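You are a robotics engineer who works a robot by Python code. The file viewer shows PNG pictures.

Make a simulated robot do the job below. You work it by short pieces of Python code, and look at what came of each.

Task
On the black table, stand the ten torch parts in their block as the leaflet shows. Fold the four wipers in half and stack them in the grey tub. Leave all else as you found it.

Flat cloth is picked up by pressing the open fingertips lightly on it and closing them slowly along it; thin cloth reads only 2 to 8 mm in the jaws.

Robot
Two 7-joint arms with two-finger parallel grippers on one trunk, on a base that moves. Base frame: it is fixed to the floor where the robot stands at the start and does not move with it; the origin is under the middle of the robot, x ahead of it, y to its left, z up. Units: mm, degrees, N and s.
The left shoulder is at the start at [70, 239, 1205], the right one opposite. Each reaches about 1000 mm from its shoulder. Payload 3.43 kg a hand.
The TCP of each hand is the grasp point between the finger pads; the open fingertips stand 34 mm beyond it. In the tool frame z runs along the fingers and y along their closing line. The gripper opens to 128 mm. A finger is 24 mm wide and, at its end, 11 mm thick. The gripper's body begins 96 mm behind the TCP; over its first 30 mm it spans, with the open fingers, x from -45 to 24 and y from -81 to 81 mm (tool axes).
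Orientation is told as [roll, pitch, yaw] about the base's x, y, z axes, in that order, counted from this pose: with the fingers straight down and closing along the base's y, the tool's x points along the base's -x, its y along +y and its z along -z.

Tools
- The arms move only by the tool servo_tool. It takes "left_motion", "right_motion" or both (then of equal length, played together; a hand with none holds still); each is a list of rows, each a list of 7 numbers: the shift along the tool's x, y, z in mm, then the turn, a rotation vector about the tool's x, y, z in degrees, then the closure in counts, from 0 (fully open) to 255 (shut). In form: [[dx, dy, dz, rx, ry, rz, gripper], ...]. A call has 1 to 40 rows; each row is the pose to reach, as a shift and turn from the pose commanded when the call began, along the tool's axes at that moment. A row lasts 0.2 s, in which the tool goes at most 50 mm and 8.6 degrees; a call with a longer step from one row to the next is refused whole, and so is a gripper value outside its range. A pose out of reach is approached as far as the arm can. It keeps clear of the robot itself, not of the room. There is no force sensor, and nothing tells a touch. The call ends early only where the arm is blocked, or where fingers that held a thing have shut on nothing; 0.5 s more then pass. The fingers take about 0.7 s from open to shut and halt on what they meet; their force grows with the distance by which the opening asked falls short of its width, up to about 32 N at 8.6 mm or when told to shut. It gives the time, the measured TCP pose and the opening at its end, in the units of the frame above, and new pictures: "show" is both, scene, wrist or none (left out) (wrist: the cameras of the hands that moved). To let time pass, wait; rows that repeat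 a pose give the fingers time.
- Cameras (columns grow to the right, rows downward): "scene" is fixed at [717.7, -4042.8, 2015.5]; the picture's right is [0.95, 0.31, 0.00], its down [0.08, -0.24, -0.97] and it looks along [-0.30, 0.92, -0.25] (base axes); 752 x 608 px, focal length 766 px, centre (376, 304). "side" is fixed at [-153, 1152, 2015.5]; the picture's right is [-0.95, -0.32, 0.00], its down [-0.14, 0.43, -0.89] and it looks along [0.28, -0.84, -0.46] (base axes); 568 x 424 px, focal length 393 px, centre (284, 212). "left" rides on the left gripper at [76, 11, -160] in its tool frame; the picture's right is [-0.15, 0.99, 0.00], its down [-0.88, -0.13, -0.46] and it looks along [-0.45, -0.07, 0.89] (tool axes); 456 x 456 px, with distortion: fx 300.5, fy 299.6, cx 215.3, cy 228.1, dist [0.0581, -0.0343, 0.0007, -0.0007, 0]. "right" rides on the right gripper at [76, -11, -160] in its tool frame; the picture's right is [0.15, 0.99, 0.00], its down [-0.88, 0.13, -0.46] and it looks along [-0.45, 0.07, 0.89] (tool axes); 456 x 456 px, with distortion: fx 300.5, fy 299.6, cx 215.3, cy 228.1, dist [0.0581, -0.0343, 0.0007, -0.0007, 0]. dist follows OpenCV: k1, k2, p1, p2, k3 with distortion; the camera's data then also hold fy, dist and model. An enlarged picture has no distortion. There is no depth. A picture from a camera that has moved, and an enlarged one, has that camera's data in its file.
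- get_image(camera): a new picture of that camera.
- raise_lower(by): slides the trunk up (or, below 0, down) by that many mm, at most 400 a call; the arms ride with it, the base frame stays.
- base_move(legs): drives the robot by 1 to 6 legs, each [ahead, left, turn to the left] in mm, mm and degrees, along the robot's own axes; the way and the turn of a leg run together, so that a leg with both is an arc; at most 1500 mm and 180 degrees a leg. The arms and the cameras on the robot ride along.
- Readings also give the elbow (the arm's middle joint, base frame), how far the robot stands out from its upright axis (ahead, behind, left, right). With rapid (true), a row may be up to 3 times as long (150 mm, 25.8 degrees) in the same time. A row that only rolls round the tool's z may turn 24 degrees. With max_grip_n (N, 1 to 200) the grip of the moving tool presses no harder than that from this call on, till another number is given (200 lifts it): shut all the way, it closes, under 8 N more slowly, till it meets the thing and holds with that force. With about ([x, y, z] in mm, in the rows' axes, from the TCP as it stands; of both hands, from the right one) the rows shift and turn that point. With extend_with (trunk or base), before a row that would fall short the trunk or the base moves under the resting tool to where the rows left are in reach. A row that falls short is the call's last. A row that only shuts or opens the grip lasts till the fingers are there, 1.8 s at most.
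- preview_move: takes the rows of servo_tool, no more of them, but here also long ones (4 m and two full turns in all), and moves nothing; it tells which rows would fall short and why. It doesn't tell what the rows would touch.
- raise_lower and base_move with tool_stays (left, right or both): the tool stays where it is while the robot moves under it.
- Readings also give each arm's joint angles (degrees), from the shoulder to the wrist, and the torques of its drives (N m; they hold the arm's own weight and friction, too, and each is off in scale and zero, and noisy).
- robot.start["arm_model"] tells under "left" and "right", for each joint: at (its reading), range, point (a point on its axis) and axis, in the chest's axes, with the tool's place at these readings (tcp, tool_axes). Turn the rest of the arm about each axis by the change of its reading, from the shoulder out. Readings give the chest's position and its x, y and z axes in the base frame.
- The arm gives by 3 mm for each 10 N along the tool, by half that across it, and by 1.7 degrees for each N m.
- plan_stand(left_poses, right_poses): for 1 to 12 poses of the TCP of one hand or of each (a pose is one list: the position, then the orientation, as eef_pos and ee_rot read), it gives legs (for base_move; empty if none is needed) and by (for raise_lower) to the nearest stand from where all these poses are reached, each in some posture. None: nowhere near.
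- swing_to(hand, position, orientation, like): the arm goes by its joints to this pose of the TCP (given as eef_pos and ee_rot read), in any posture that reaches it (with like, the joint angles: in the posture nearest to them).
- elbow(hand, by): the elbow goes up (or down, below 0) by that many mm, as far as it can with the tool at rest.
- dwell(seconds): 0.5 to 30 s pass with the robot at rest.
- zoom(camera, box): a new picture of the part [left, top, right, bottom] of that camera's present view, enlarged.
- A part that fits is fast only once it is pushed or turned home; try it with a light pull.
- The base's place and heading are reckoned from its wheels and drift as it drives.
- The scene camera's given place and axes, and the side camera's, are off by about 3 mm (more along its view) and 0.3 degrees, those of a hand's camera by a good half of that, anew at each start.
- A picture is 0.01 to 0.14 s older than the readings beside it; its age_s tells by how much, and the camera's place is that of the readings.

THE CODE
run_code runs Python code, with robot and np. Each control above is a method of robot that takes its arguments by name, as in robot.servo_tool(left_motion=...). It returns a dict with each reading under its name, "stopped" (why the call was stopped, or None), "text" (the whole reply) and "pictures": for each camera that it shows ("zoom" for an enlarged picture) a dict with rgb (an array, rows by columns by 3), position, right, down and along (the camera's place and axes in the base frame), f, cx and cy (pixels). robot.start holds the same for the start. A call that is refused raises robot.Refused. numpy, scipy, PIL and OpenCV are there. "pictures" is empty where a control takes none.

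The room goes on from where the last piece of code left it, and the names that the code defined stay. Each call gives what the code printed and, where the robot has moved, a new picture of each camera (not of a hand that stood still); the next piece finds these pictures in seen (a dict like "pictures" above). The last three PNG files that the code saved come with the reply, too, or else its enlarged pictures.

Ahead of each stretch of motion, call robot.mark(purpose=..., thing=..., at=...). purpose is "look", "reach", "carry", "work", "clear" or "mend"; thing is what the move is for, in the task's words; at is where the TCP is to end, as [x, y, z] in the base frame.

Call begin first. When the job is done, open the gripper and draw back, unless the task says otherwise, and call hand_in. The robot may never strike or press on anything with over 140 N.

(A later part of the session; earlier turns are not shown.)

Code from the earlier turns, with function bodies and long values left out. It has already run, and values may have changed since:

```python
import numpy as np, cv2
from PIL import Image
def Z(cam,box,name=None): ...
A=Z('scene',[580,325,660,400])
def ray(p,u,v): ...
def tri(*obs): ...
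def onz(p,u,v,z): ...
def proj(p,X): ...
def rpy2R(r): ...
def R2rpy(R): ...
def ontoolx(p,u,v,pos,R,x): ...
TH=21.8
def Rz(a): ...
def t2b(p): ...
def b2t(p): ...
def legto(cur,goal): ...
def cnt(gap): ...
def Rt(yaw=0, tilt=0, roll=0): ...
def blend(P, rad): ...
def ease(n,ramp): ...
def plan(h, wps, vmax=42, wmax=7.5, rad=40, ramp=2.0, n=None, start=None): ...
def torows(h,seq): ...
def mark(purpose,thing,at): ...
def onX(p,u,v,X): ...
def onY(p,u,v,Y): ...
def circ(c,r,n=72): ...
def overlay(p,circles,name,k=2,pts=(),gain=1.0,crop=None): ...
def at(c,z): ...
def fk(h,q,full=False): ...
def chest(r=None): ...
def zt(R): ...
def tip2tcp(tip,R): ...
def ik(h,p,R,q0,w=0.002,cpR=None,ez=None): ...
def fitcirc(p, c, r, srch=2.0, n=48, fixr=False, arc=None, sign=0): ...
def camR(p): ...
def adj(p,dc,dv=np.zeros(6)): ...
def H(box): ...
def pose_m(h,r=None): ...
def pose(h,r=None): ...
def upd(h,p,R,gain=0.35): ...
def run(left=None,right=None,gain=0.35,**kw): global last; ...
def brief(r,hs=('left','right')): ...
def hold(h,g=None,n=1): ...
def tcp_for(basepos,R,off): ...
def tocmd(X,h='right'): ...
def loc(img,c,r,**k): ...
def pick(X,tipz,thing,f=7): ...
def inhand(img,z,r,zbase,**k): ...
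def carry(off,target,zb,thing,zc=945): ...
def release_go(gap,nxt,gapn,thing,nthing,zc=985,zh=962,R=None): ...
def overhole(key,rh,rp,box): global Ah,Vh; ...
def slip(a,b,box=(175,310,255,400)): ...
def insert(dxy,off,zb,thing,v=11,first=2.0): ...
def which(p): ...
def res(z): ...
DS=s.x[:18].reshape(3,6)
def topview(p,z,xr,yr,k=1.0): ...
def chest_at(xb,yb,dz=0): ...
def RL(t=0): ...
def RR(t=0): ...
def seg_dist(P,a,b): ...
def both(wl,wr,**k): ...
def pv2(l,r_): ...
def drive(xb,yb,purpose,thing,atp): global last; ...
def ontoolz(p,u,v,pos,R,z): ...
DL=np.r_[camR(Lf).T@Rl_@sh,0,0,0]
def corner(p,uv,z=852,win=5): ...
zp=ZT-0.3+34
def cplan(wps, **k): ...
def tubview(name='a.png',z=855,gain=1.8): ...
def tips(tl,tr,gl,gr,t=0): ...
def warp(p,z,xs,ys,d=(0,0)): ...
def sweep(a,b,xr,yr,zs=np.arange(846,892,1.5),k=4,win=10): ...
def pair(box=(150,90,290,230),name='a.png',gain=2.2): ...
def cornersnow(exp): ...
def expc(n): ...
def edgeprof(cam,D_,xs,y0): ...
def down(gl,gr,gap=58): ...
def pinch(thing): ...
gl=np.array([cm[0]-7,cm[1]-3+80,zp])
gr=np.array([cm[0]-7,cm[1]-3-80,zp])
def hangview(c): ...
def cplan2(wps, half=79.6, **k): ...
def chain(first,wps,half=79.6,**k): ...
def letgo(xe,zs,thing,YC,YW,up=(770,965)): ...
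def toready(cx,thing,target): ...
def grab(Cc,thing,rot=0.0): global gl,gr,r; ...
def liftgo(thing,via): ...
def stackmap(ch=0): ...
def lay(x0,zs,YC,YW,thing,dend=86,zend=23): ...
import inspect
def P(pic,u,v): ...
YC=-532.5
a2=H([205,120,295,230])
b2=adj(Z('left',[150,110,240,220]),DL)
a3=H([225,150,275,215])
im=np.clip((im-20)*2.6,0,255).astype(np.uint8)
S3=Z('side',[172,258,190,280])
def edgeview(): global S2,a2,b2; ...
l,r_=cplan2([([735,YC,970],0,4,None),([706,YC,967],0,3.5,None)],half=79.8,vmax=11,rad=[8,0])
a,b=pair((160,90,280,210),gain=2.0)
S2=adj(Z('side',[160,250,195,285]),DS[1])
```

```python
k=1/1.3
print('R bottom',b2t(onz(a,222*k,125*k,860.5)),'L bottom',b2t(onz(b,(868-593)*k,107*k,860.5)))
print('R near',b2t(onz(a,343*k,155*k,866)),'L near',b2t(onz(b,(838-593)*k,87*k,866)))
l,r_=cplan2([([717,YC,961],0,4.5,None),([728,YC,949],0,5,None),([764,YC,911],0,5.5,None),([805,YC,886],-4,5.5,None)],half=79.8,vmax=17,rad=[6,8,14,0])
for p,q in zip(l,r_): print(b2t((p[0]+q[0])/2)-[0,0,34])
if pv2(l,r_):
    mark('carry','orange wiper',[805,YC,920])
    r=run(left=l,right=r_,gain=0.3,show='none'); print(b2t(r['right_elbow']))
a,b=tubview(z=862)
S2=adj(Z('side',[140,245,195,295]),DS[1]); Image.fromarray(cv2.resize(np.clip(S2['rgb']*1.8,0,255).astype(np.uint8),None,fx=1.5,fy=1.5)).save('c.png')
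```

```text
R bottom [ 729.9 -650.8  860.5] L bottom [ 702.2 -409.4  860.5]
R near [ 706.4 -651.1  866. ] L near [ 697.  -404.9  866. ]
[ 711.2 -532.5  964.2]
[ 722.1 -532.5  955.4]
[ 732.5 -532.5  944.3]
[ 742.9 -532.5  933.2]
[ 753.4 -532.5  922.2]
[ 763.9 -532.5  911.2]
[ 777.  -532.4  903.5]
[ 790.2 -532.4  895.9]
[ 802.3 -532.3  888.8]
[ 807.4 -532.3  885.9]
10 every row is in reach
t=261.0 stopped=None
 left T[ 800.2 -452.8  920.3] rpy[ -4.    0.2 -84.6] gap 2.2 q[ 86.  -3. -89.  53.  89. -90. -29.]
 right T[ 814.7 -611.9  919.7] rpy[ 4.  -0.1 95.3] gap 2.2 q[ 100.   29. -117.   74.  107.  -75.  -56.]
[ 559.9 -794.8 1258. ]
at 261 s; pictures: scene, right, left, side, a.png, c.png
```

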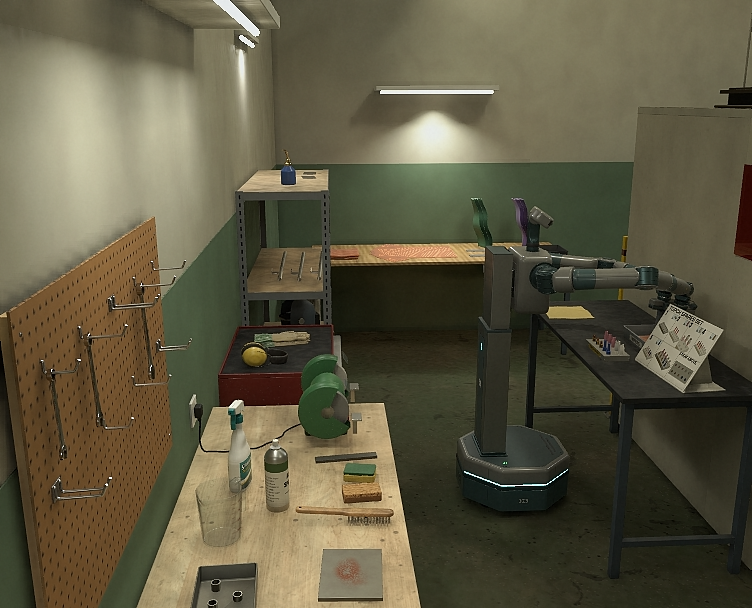

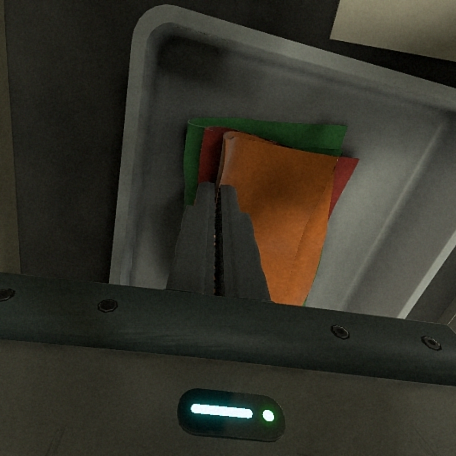

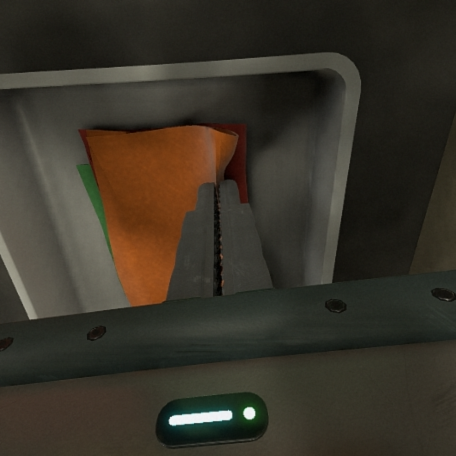

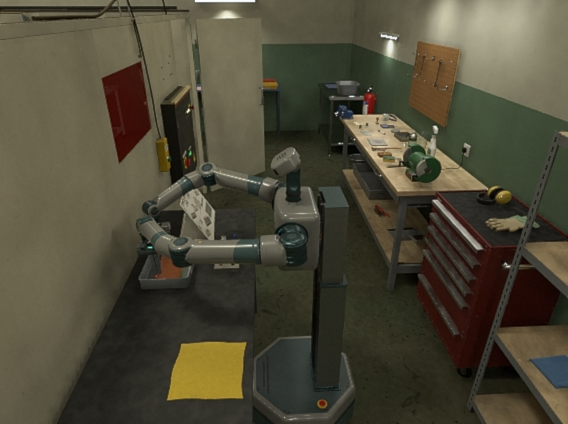

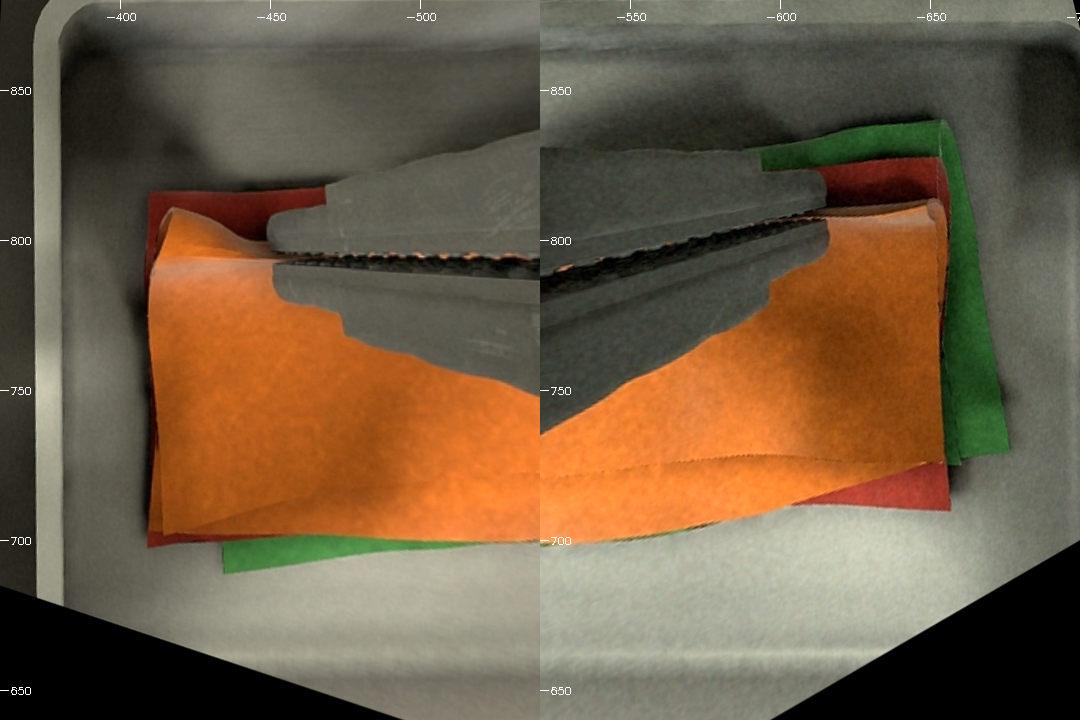

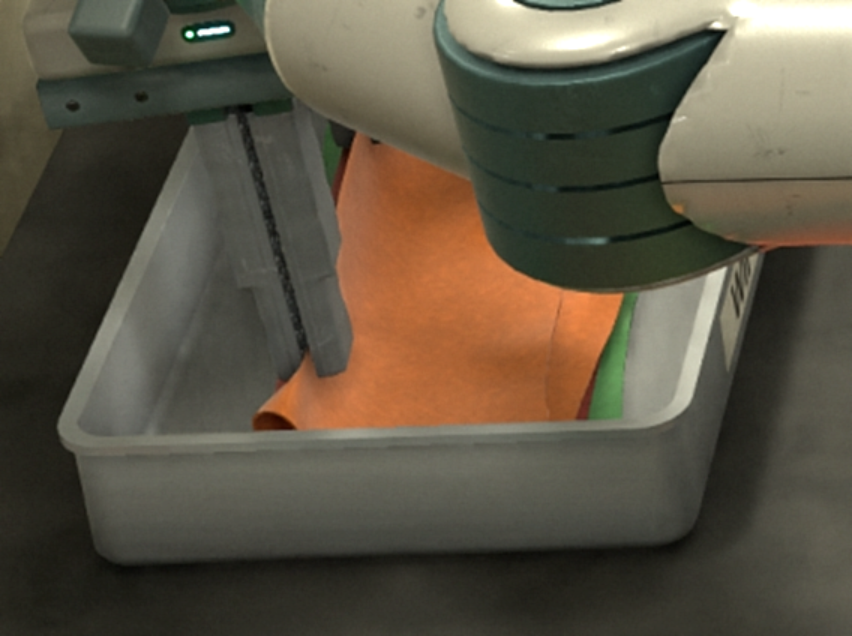

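```python
r=letgo(799,869.5,'orange wiper',YC,5.5,up=(770,968))
a,b=tubview(z=864)
S2=adj(Z('side',[140,245,195,295]),DS[1]); Image.fromarray(cv2.resize(np.clip(S2['rgb']*1.8,0,255).astype(np.uint8),None,fx=1.5,fy=1.5)).save('c.png')
```

```text
t=261.7 stopped=None
 left T[ 799.8 -452.9  920. ] rpy[ -4.1   0.3 -84.7] gap 20.2 q[ 86.  -3. -89.  53.  89. -90. -28.]
 right T[ 815.1 -611.8  919.3] rpy[ 4.1 -0.2 95.3] gap 20.2 q[ 100.   29. -117.   74.  107.  -75.  -56.]
t=263.9 stopped=None
 left T[ 770.1 -442.4 1001.8] rpy[  0.   -0.1 -89.9] gap 20.2 q[ 92.   2. -88.  69.  91. -93. -23.]
 right T[ 770.4 -602.  1001.6] rpy[ 0.1  0.1 90.1] gap 20.2 q[ 110.   35. -116.   90.  106.  -76.  -40.]
at 264 s; pictures: scene, right, left, side, a.png, c.png
```

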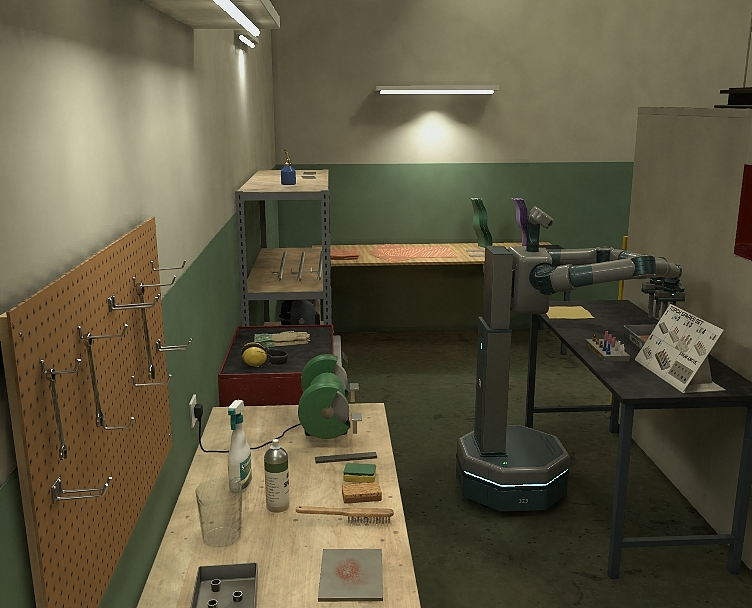

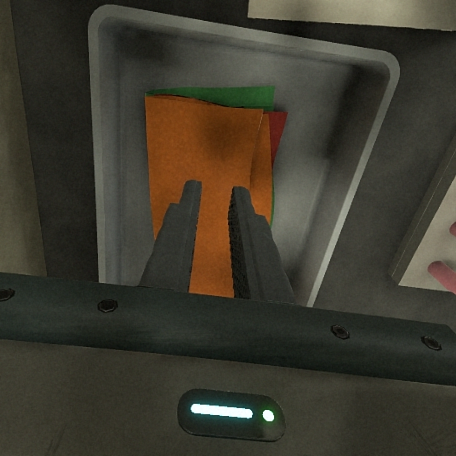

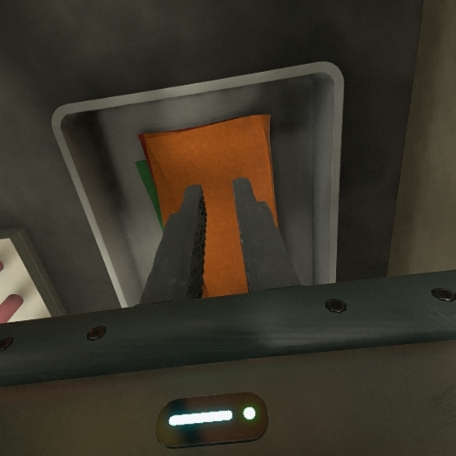

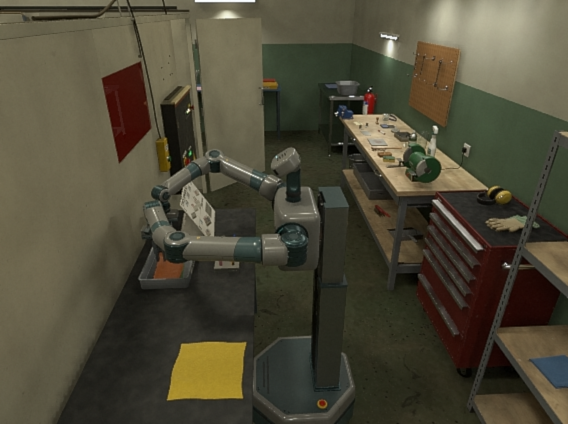

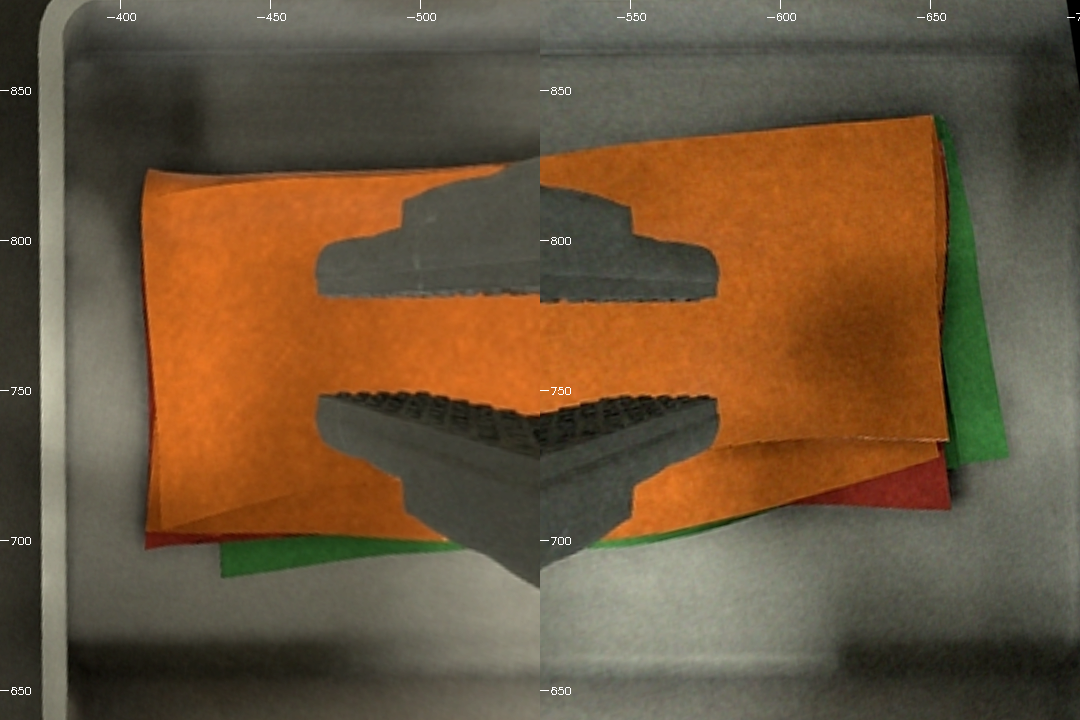

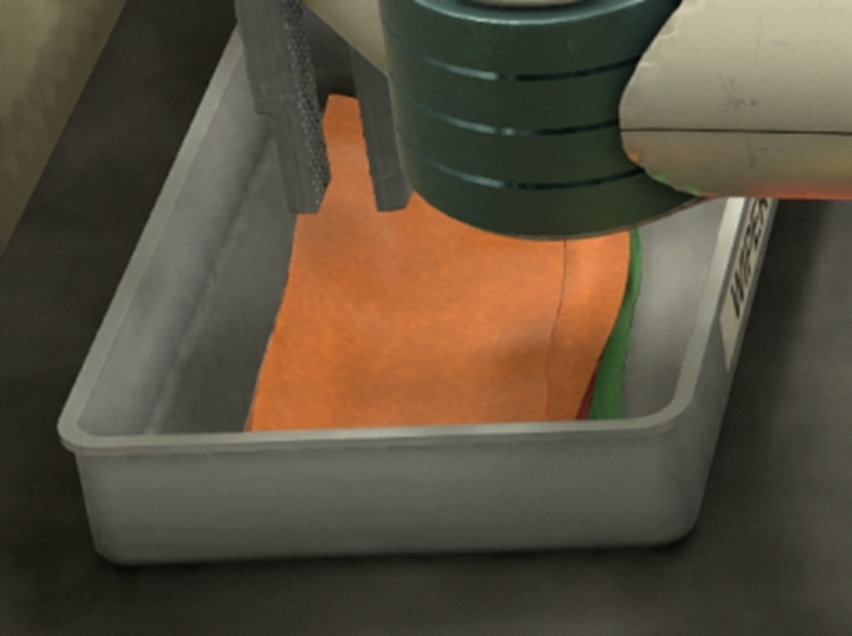

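```python
stackmap()
l,r_=cplan2([([595,-310,968],0,0,cnt(50)),([485,-203,925],0,0,cnt(58))],half=80,vmax=42,rad=60)
for p,q in zip(l,r_): print(b2t((p[0]+q[0])/2)-[0,0,34])
print(pv2(l,r_))
print(expc('yel'))
print(zp)
```

```text
Y [-435. -445. -455. -465. -475. -485. -495. -505. -515. -525. -535.]
831.9999999999997 [ nan  nan  nan  nan  nan 852. 866.  nan 882. 883. 880.]
825.999999999999 [ nan  nan  nan  nan  nan 852. 868.  nan 882. 884. 880.]
819.9999999999983 [ nan  nan  nan  nan  nan  nan  nan  nan  nan 884. 882.]
813.9999999999976 [nan nan nan nan nan nan nan nan nan nan nan]
807.9999999999969 [ nan  nan  nan  nan  nan  nan 866.  nan  nan  nan  nan]
801.9999999999962 [ nan  nan  nan  nan  nan  nan  nan  nan  nan  nan 912.]
795.9999999999956 [ nan  nan  nan  nan  nan  nan  nan 872.  nan  nan  nan]
789.9999999999949 [nan nan nan nan nan nan nan nan nan nan nan]
783.9999999999942 [nan nan nan nan nan nan nan nan nan nan nan]
777.9999999999935 [nan nan nan nan nan nan nan nan nan nan nan]
771.9999999999928 [nan nan nan nan nan nan nan nan nan nan nan]
765.9999999999922 [ nan  nan  nan  nan  nan  nan  nan  nan 860. 860. 860.]
759.9999999999915 [ nan  nan  nan  nan  nan  nan  nan  nan 860. 860. 860.]
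753.9999999999908 [ nan  nan  nan  nan  nan  nan  nan  nan  nan 866.  nan]
747.9999999999901 [ nan  nan  nan  nan  nan  nan  nan  nan  nan 898.  nan]
741.9999999999894 [ nan  nan  nan  nan  nan  nan  nan  nan  nan 898.  nan]
735.9999999999887 [nan nan nan nan nan nan nan nan nan nan nan]
[ 760.1 -510.3  967.9]
[ 736.1 -481.2  967.9]
[ 710.1 -449.7  967.9]
[ 684.1 -418.1  968. ]
[ 658.1 -386.6  968. ]
[ 632.1 -355.1  968. ]
[ 605.6 -324.1  965.9]
[ 578.1 -294.4  960.1]
[ 550.1 -266.3  950.4]
[ 521.9 -238.9  939.4]
[ 495.8 -213.5  929.2]
[ 485. -203.  925.]
12 every row is in reach
True
{'nL': array([365. , 225.4]), 'fL': array([618.3, 219.6]), 'nR': array([362. , -24.6]), 'fR': array([614.3, -29.4])}
883.9000000000001
at 264 s; pictures: scene, side, 463_zoom.png, 464_zoom.png
```

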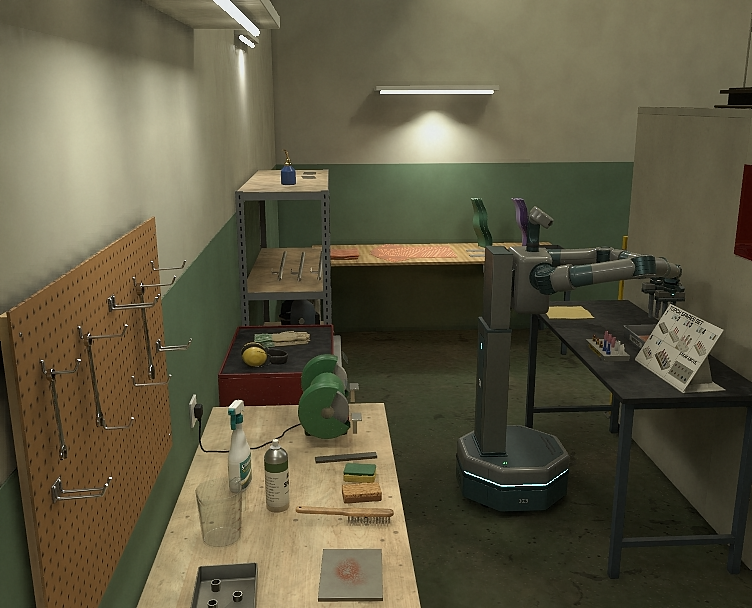

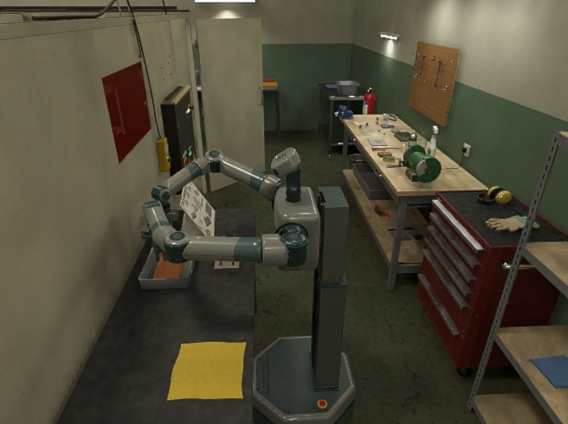

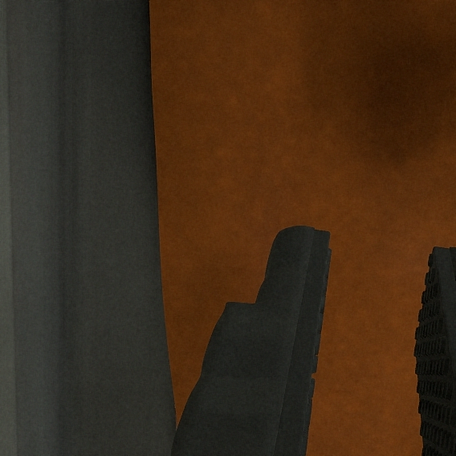

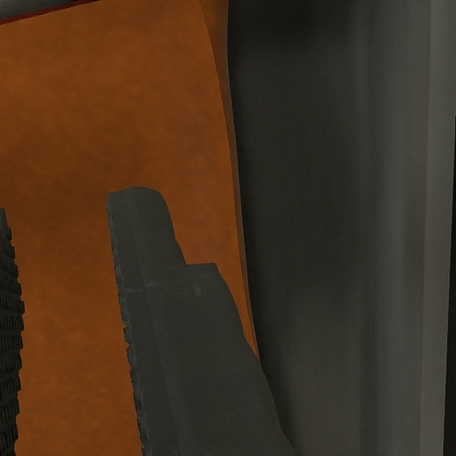

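```python
r=toready(485,'yellow wiper',[485,97,959])
if r is not None and not r['stopped']:
    r=drive(94,-69,'reach','yellow wiper',[480,98,959])
    C=cornersnow(expc('yel'))
```

```text
12 every row is in reach
t=267.6 stopped=None
 left T[ 484.6 -123.   958.3] rpy[ -0.1  -0.3 -90. ] gap 58.3 q[ 87.  57. -89. 144.  88. -90.  -3.]
 right T[ 485.1 -282.1  958.8] rpy[ 0.2  0.  89.9] gap 58.3 q[ 112.   -2. -111.  119.  100.  -61.   24.]
[-5.526353019988838, 301.46908897857537, -0.5]
t=270.1 stopped=None
 left T[477.5 175.4 958.1] rpy[ -0.1  -0.4 -90. ] gap 58.3 q[ 87.  57. -89. 144.  88. -90.  -3.]
 right T[478.4  16.  958.3] rpy[ 0.2  0.1 89.9] gap 58.3 q[ 112.   -2. -111.  119.  100.  -61.   24.]
base [ 97.  -75.7   0. ] 22.3 None
nL [369.4 230. ] expected [365.  225.4] 
fL [620.5 224.3] expected [618.3 219.6] 
nR [366.1 -18. ] expected [362.  -24.6] 
fR [617.8 -23.4] expected [614.3 -29.4]
at 270 s; pictures: scene, right, left, side, 473_zoom.png, 474_zoom.png, 475_zoom.png
```

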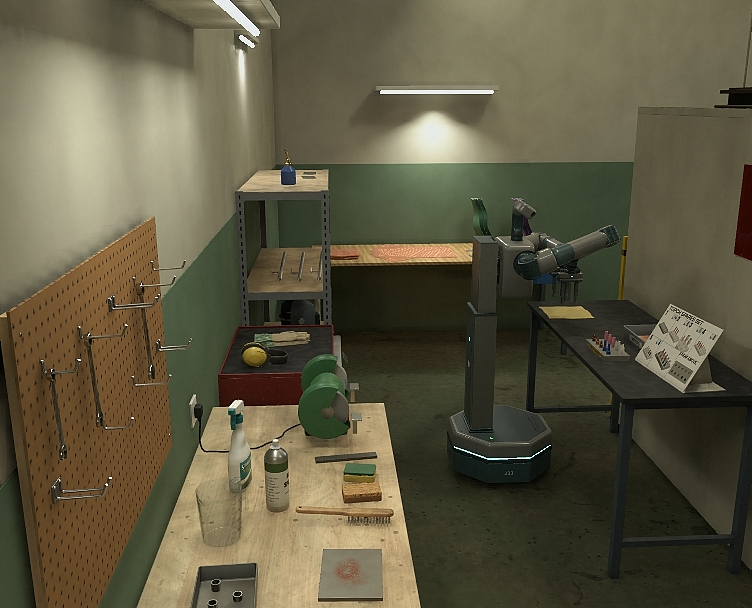

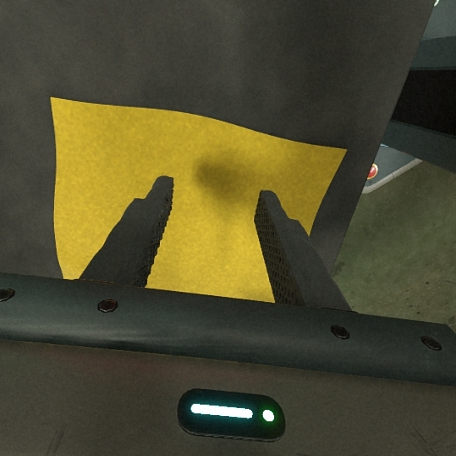

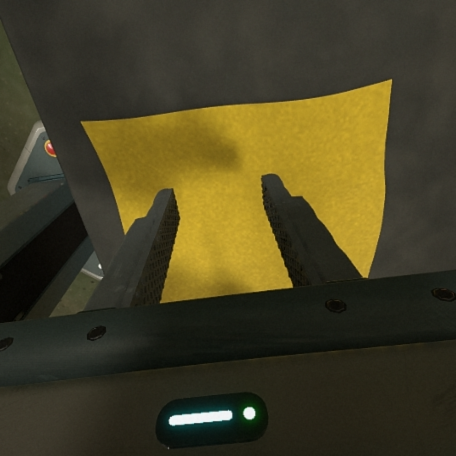

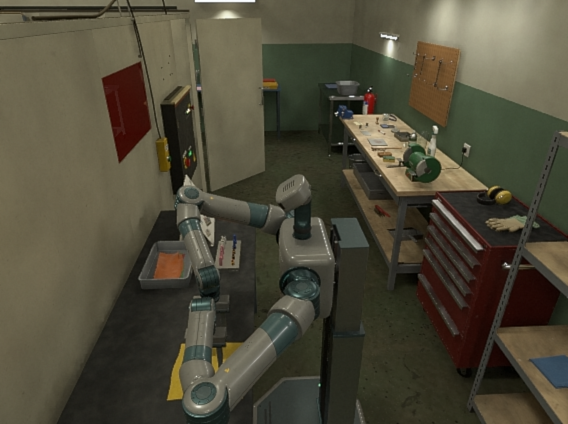

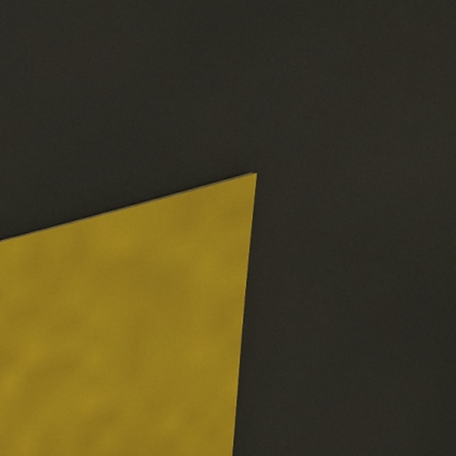

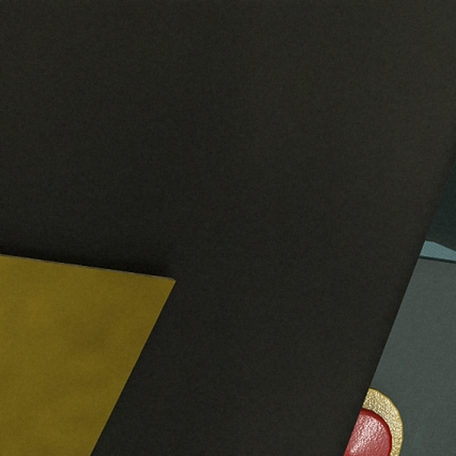

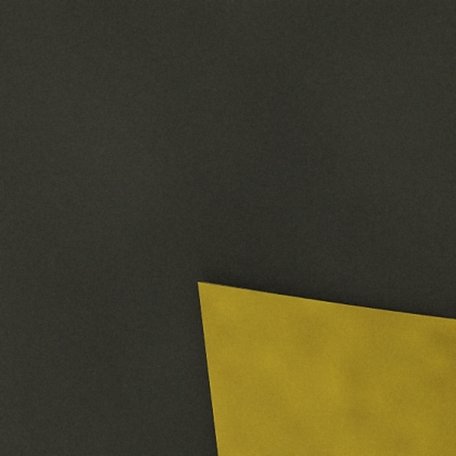

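```python
grab(C,'yellow wiper',0.8)
```

```text
[493.5 103.2]
6 every row is in reach
t=271.8 stopped=None
 left T[486.9 179.4 885.6] rpy[  0.    0.1 -90.1] gap 58.3 q[ 78.  57. -93. 141.  75. -87.  -6.]
 right T[485.5  19.1 885.5] rpy[ 0.1  0.  89.8] gap 58.3 q[ 105.   -4. -118.  116.   92.  -58.   27.]
t=278.8 stopped=None
 left T[486.4 178.9 885.6] rpy[ -0.2   0.1 -90.2] gap 2.2 q[ 78.  57. -93. 141.  76. -87.  -6.]
 right T[485.3  19.6 885.5] rpy[-0.1 -0.3 89.8] gap 4.0 q[ 105.   -4. -118.  116.   91.  -57.   27.]
at 279 s; pictures: scene, right, left, side, b.png, a.png
```

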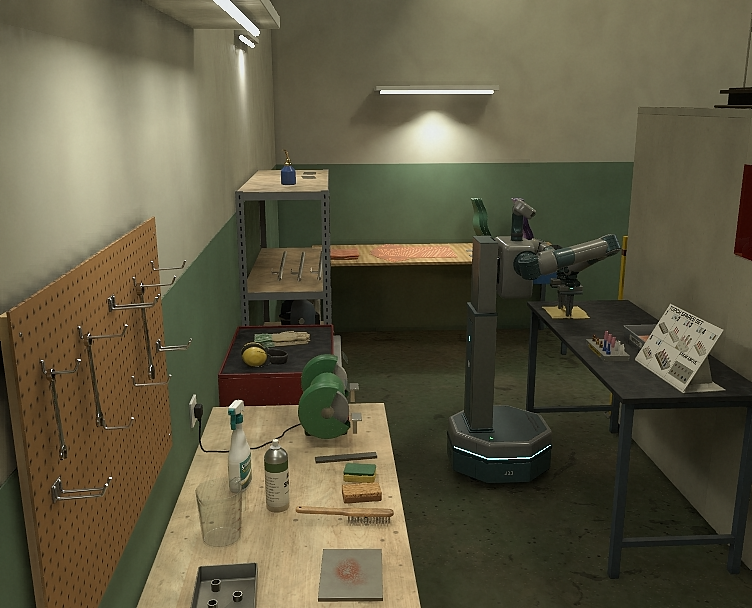

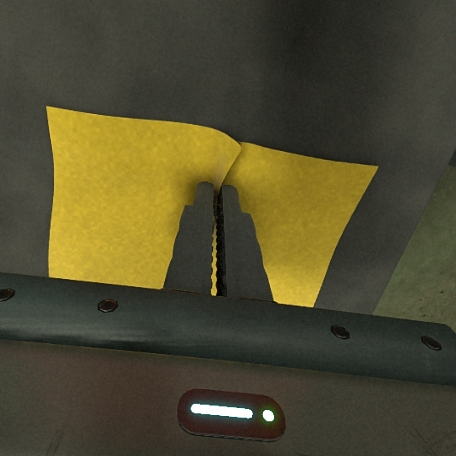

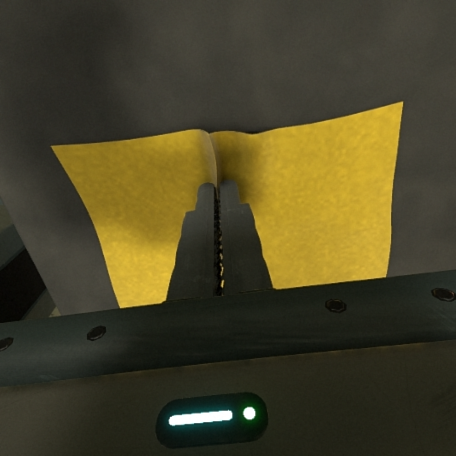

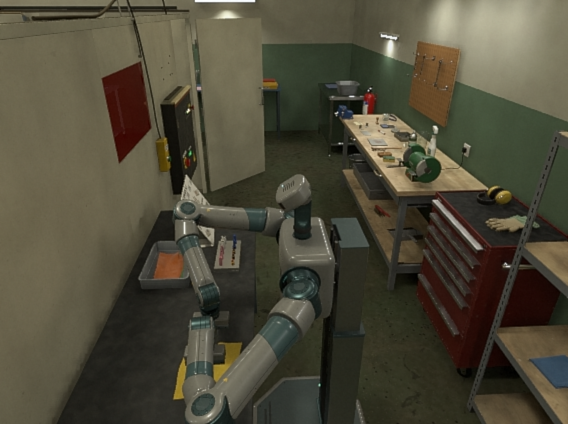

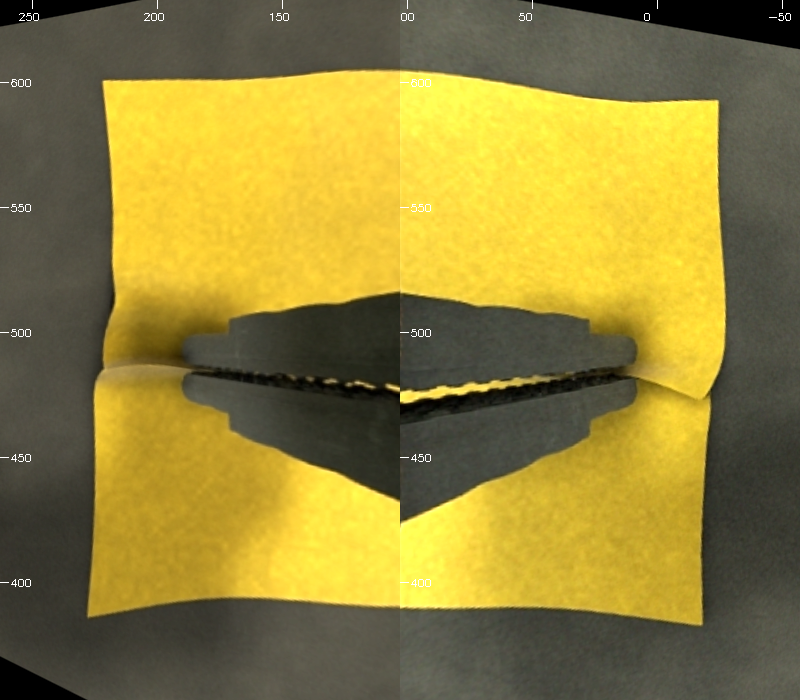

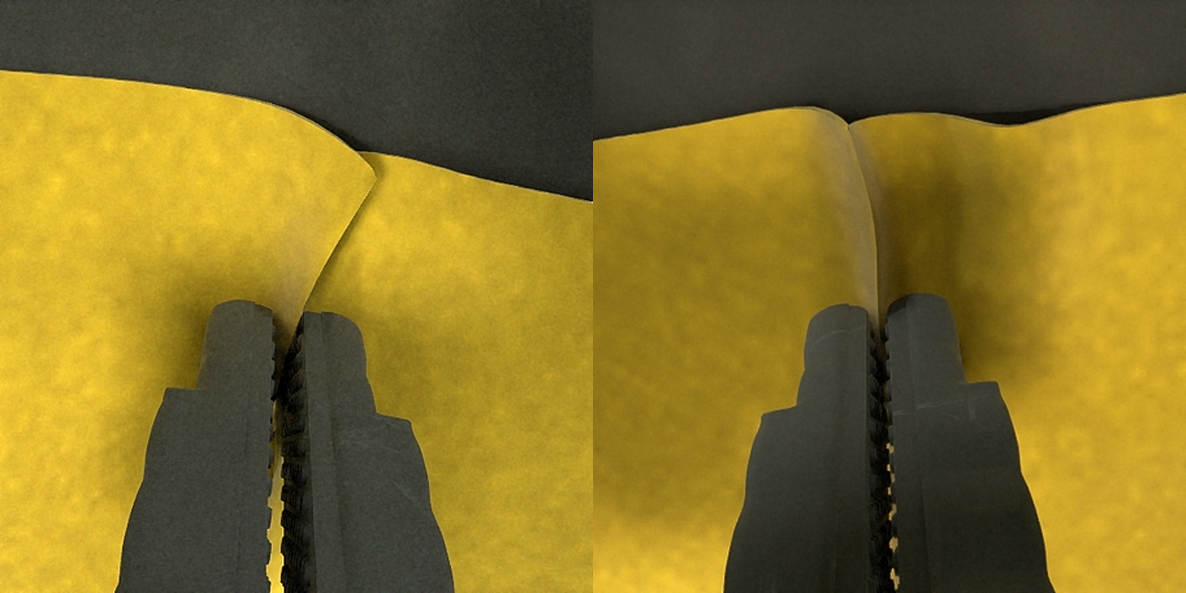

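```python
c0=(gl+gr)/2
l,r_=cplan2([([c0[0]+8,c0[1]-8,985],0,0,None),([682,-160,1058],0,3,None)],half=79.8,vmax=36,rad=70)
if pv2(l,r_):
    mark('carry','yellow wiper',[682,-160,1092])
    r=run(left=l,right=r_,gain=0.3); print(b2t(r['right_elbow']))
    S,a,b=hangview([682,-160,1058])
```

```text
14 every row is in reach
t=283.3 stopped=None
 left T[ 678.   -81.2 1091.9] rpy[  0.   -0.1 -87.2] gap 2.2 q[100.  14. -84.  93. 100. -98.  -8.]
 right T[ 686.1 -240.9 1091.4] rpy[-0.1 -0.1 92.9] gap 2.2 q[ 118.   34. -110.  103.  111.  -81.  -29.]
[ 503.4 -526.6 1369. ]
at 284 s; pictures: scene, right, left, side, b.png, a.png
```

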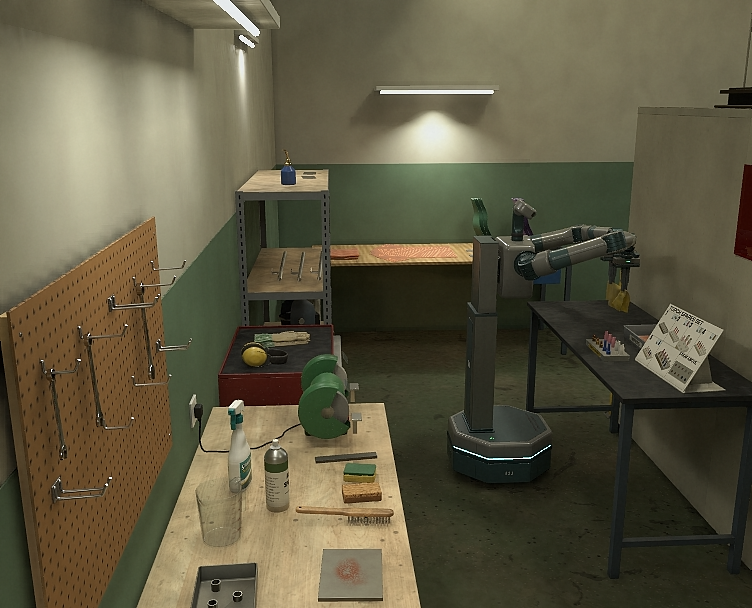

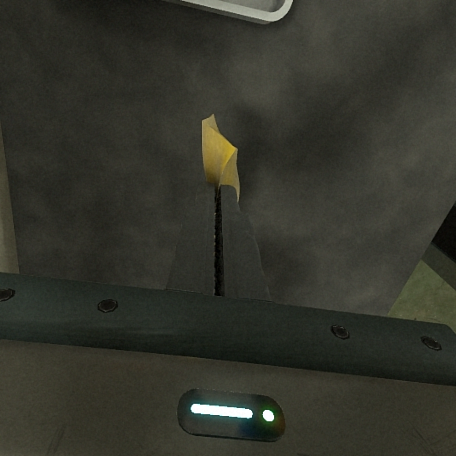

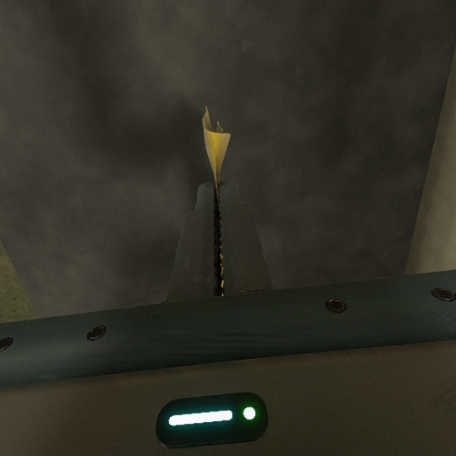

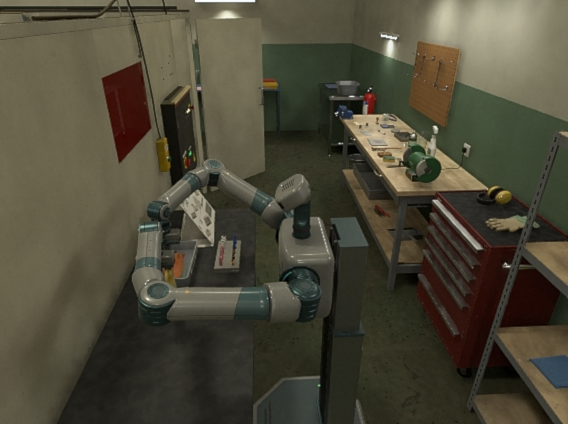

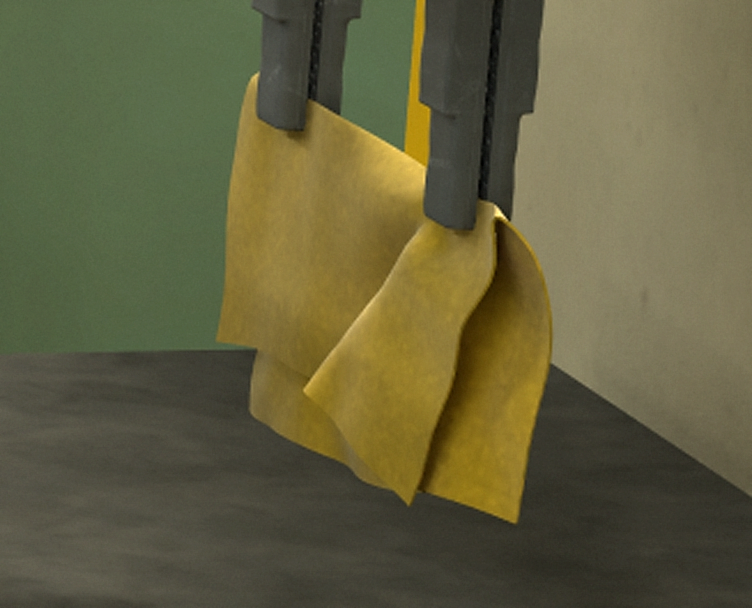

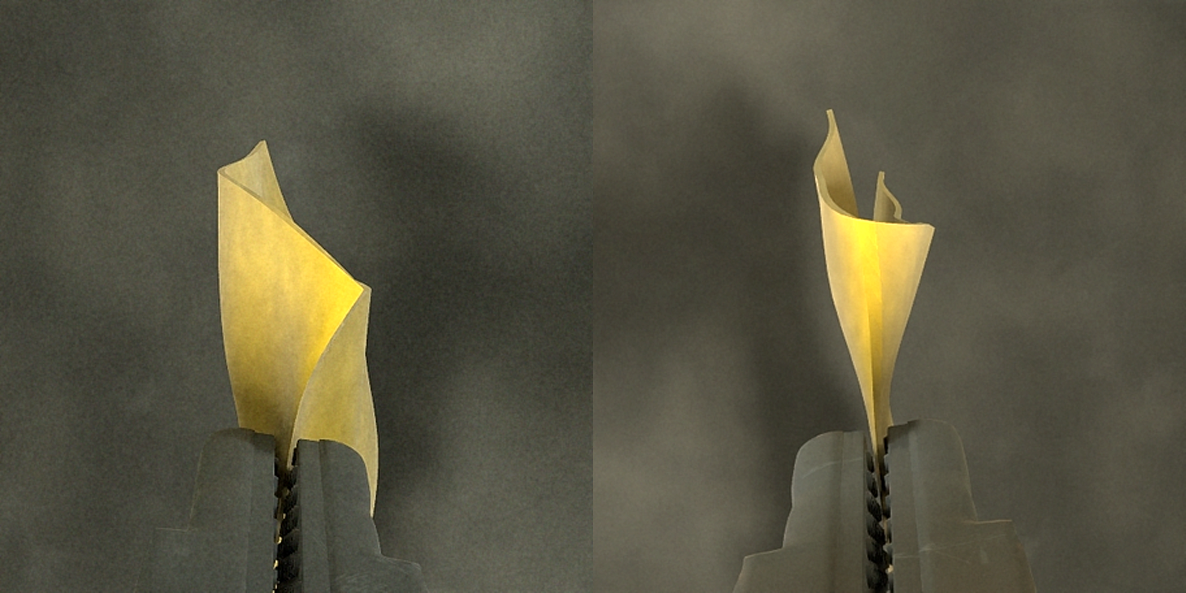

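```python
q=proj(adj(A,DS[0]),t2b([686,-241,1030])); u=376+766*(q[0]-A['cx'])/A['f']; v=304+766*(q[1]-A['cy'])/A['f']
S3=adj(Z('scene',[u-12,v-12,u+12,v+12]),DS[0]); Image.fromarray(np.clip(S3['rgb']*1.8,0,255).astype(np.uint8)).save('b.png')
a3=H([185,105,265,215]); b3=adj(Z('left',[190,150,250,300]),DL)
Image.fromarray(np.clip(np.hstack([cv2.resize(x['rgb'],None,fx=1.6,fy=1.6,interpolation=cv2.INTER_CUBIC) for x in (a3,b3)])*2.0,0,255).astype(np.uint8)).save('a.png')
S2=adj(Z('side',[150,235,205,300]),DS[1]); Image.fromarray(cv2.resize(np.clip(S2['rgb']*1.8,0,255).astype(np.uint8),None,fx=1.5,fy=1.5)).save('c.png')
k=1/1.3
for nm,o1,o2 in [('far R corner',(a,265*k,142*k),(S,518,522)),('fold R end',(a,362*k,290*k),(S,495,218)),('near L corner',(b,(829-593)*k,110*k),(S,217,343)),('far L corner',(b,(882-593)*k,173*k),(S,252,413)),('flare tip?',(a,376*k,500*k),(S,305,390)),('far R edge',(a,219*k,172*k),(S,551,335))]:
    X,e=tri(o1,o2); print(nm,b2t(X),np.round(e,1))
for x in (660,670,680,690): print('near R corner',onX(S,412,503,x),'flare',onX(S,305,390,x-20))
```

```text
far R corner [ 697.  -282.3  949.1] [0.5 0.5]
fold R end [ 680.2 -278.3 1066. ] [0.7 0.7]
near L corner [669.7 -31.2 954.2] [1.4 1.4]
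far L corner [679.8 -48.5 929.8] [1.5 1.5]
flare tip? [ 648.6 -209.6  978.4] [10.2 10.2]
far R edge [ 703.7 -283.9 1022. ] [1.3 1.3]
near R corner [ 660.  -269.9  953.8] flare [ 640.  -204.9  981.1]
near R corner [ 670.  -244.1  946.6] flare [ 650.  -178.3  973.9]
near R corner [ 680.  -218.4  939.3] flare [ 660.  -151.8  966.8]
near R corner [ 690.  -192.7  932.1] flare [ 670.  -125.2  959.6]
at 284 s; pictures: b.png, a.png, c.png
```

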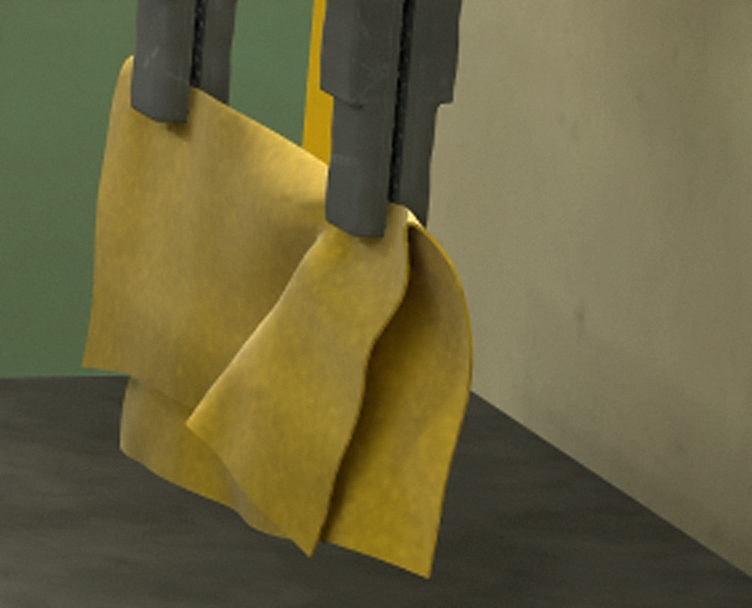

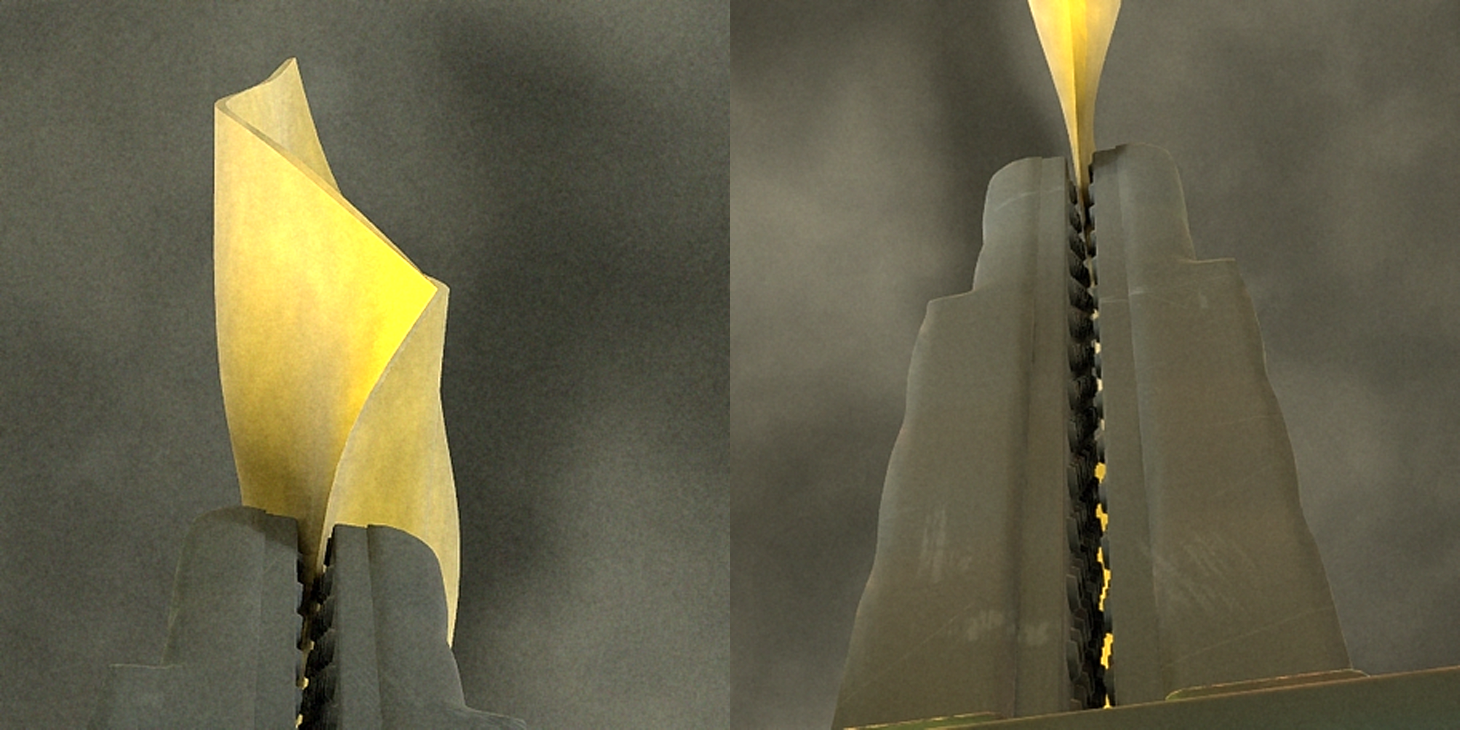

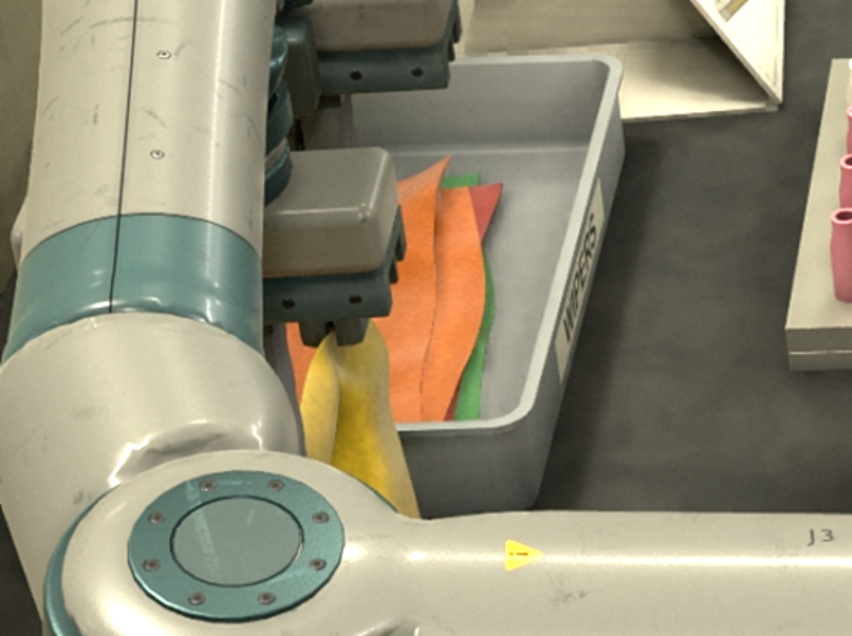

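```python
def Rx_(d):
    c,s=np.cos(np.radians(d)),np.sin(np.radians(d)); return np.array([[1,0,0],[0,c,-s],[0,s,c]])
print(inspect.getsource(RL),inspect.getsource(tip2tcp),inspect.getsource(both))
def cplan3(wps,half=79.8,**k):
    wl=[];wr=[]
    for c,roll,y,g in wps:
        M=Rz(y)@Rx_(roll); Mb=Rz(TH)@M@Rz(-TH); hd=M@np.array([0,half,0]); Ra=Mb@RL(0); Rb=Mb@RR(0)
        wl.append((tip2tcp(np.array(c)+hd,Ra),Ra,g)); wr.append((tip2tcp(np.array(c)-hd,Rb),Rb,g))
    return both(wl,wr,**k)
l,r_=cplan3([([682,-178,995],14,3,None),([682,-165,965],14,3,None),([682,-105,961],14,3,None)],vmax=19,rad=[20,14,0])
for p,q in zip(l,r_): print(b2t(p[0]+34*p[1][:,2]),b2t(q[0]+34*q[1][:,2]),np.linalg.norm(p[0]+34*p[1][:,2]-q[0]-34*q[1][:,2]).round(1))
print(pv2(l,r_))
```

```text
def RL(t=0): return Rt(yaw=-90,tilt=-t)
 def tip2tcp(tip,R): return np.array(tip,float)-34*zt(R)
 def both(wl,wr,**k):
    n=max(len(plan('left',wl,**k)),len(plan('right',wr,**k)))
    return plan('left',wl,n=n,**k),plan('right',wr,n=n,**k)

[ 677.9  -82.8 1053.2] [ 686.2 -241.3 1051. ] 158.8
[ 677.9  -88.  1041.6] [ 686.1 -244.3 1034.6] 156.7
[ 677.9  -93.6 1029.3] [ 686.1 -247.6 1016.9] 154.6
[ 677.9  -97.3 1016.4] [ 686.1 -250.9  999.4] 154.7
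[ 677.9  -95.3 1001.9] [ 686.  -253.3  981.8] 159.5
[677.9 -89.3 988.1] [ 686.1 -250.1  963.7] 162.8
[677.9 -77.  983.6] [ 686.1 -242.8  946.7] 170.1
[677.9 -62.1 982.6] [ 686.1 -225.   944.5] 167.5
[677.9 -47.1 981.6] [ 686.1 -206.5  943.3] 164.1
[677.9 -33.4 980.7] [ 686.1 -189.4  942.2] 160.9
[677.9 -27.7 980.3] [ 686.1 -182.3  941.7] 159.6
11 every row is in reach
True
at 284 s; pictures: scene, side
```

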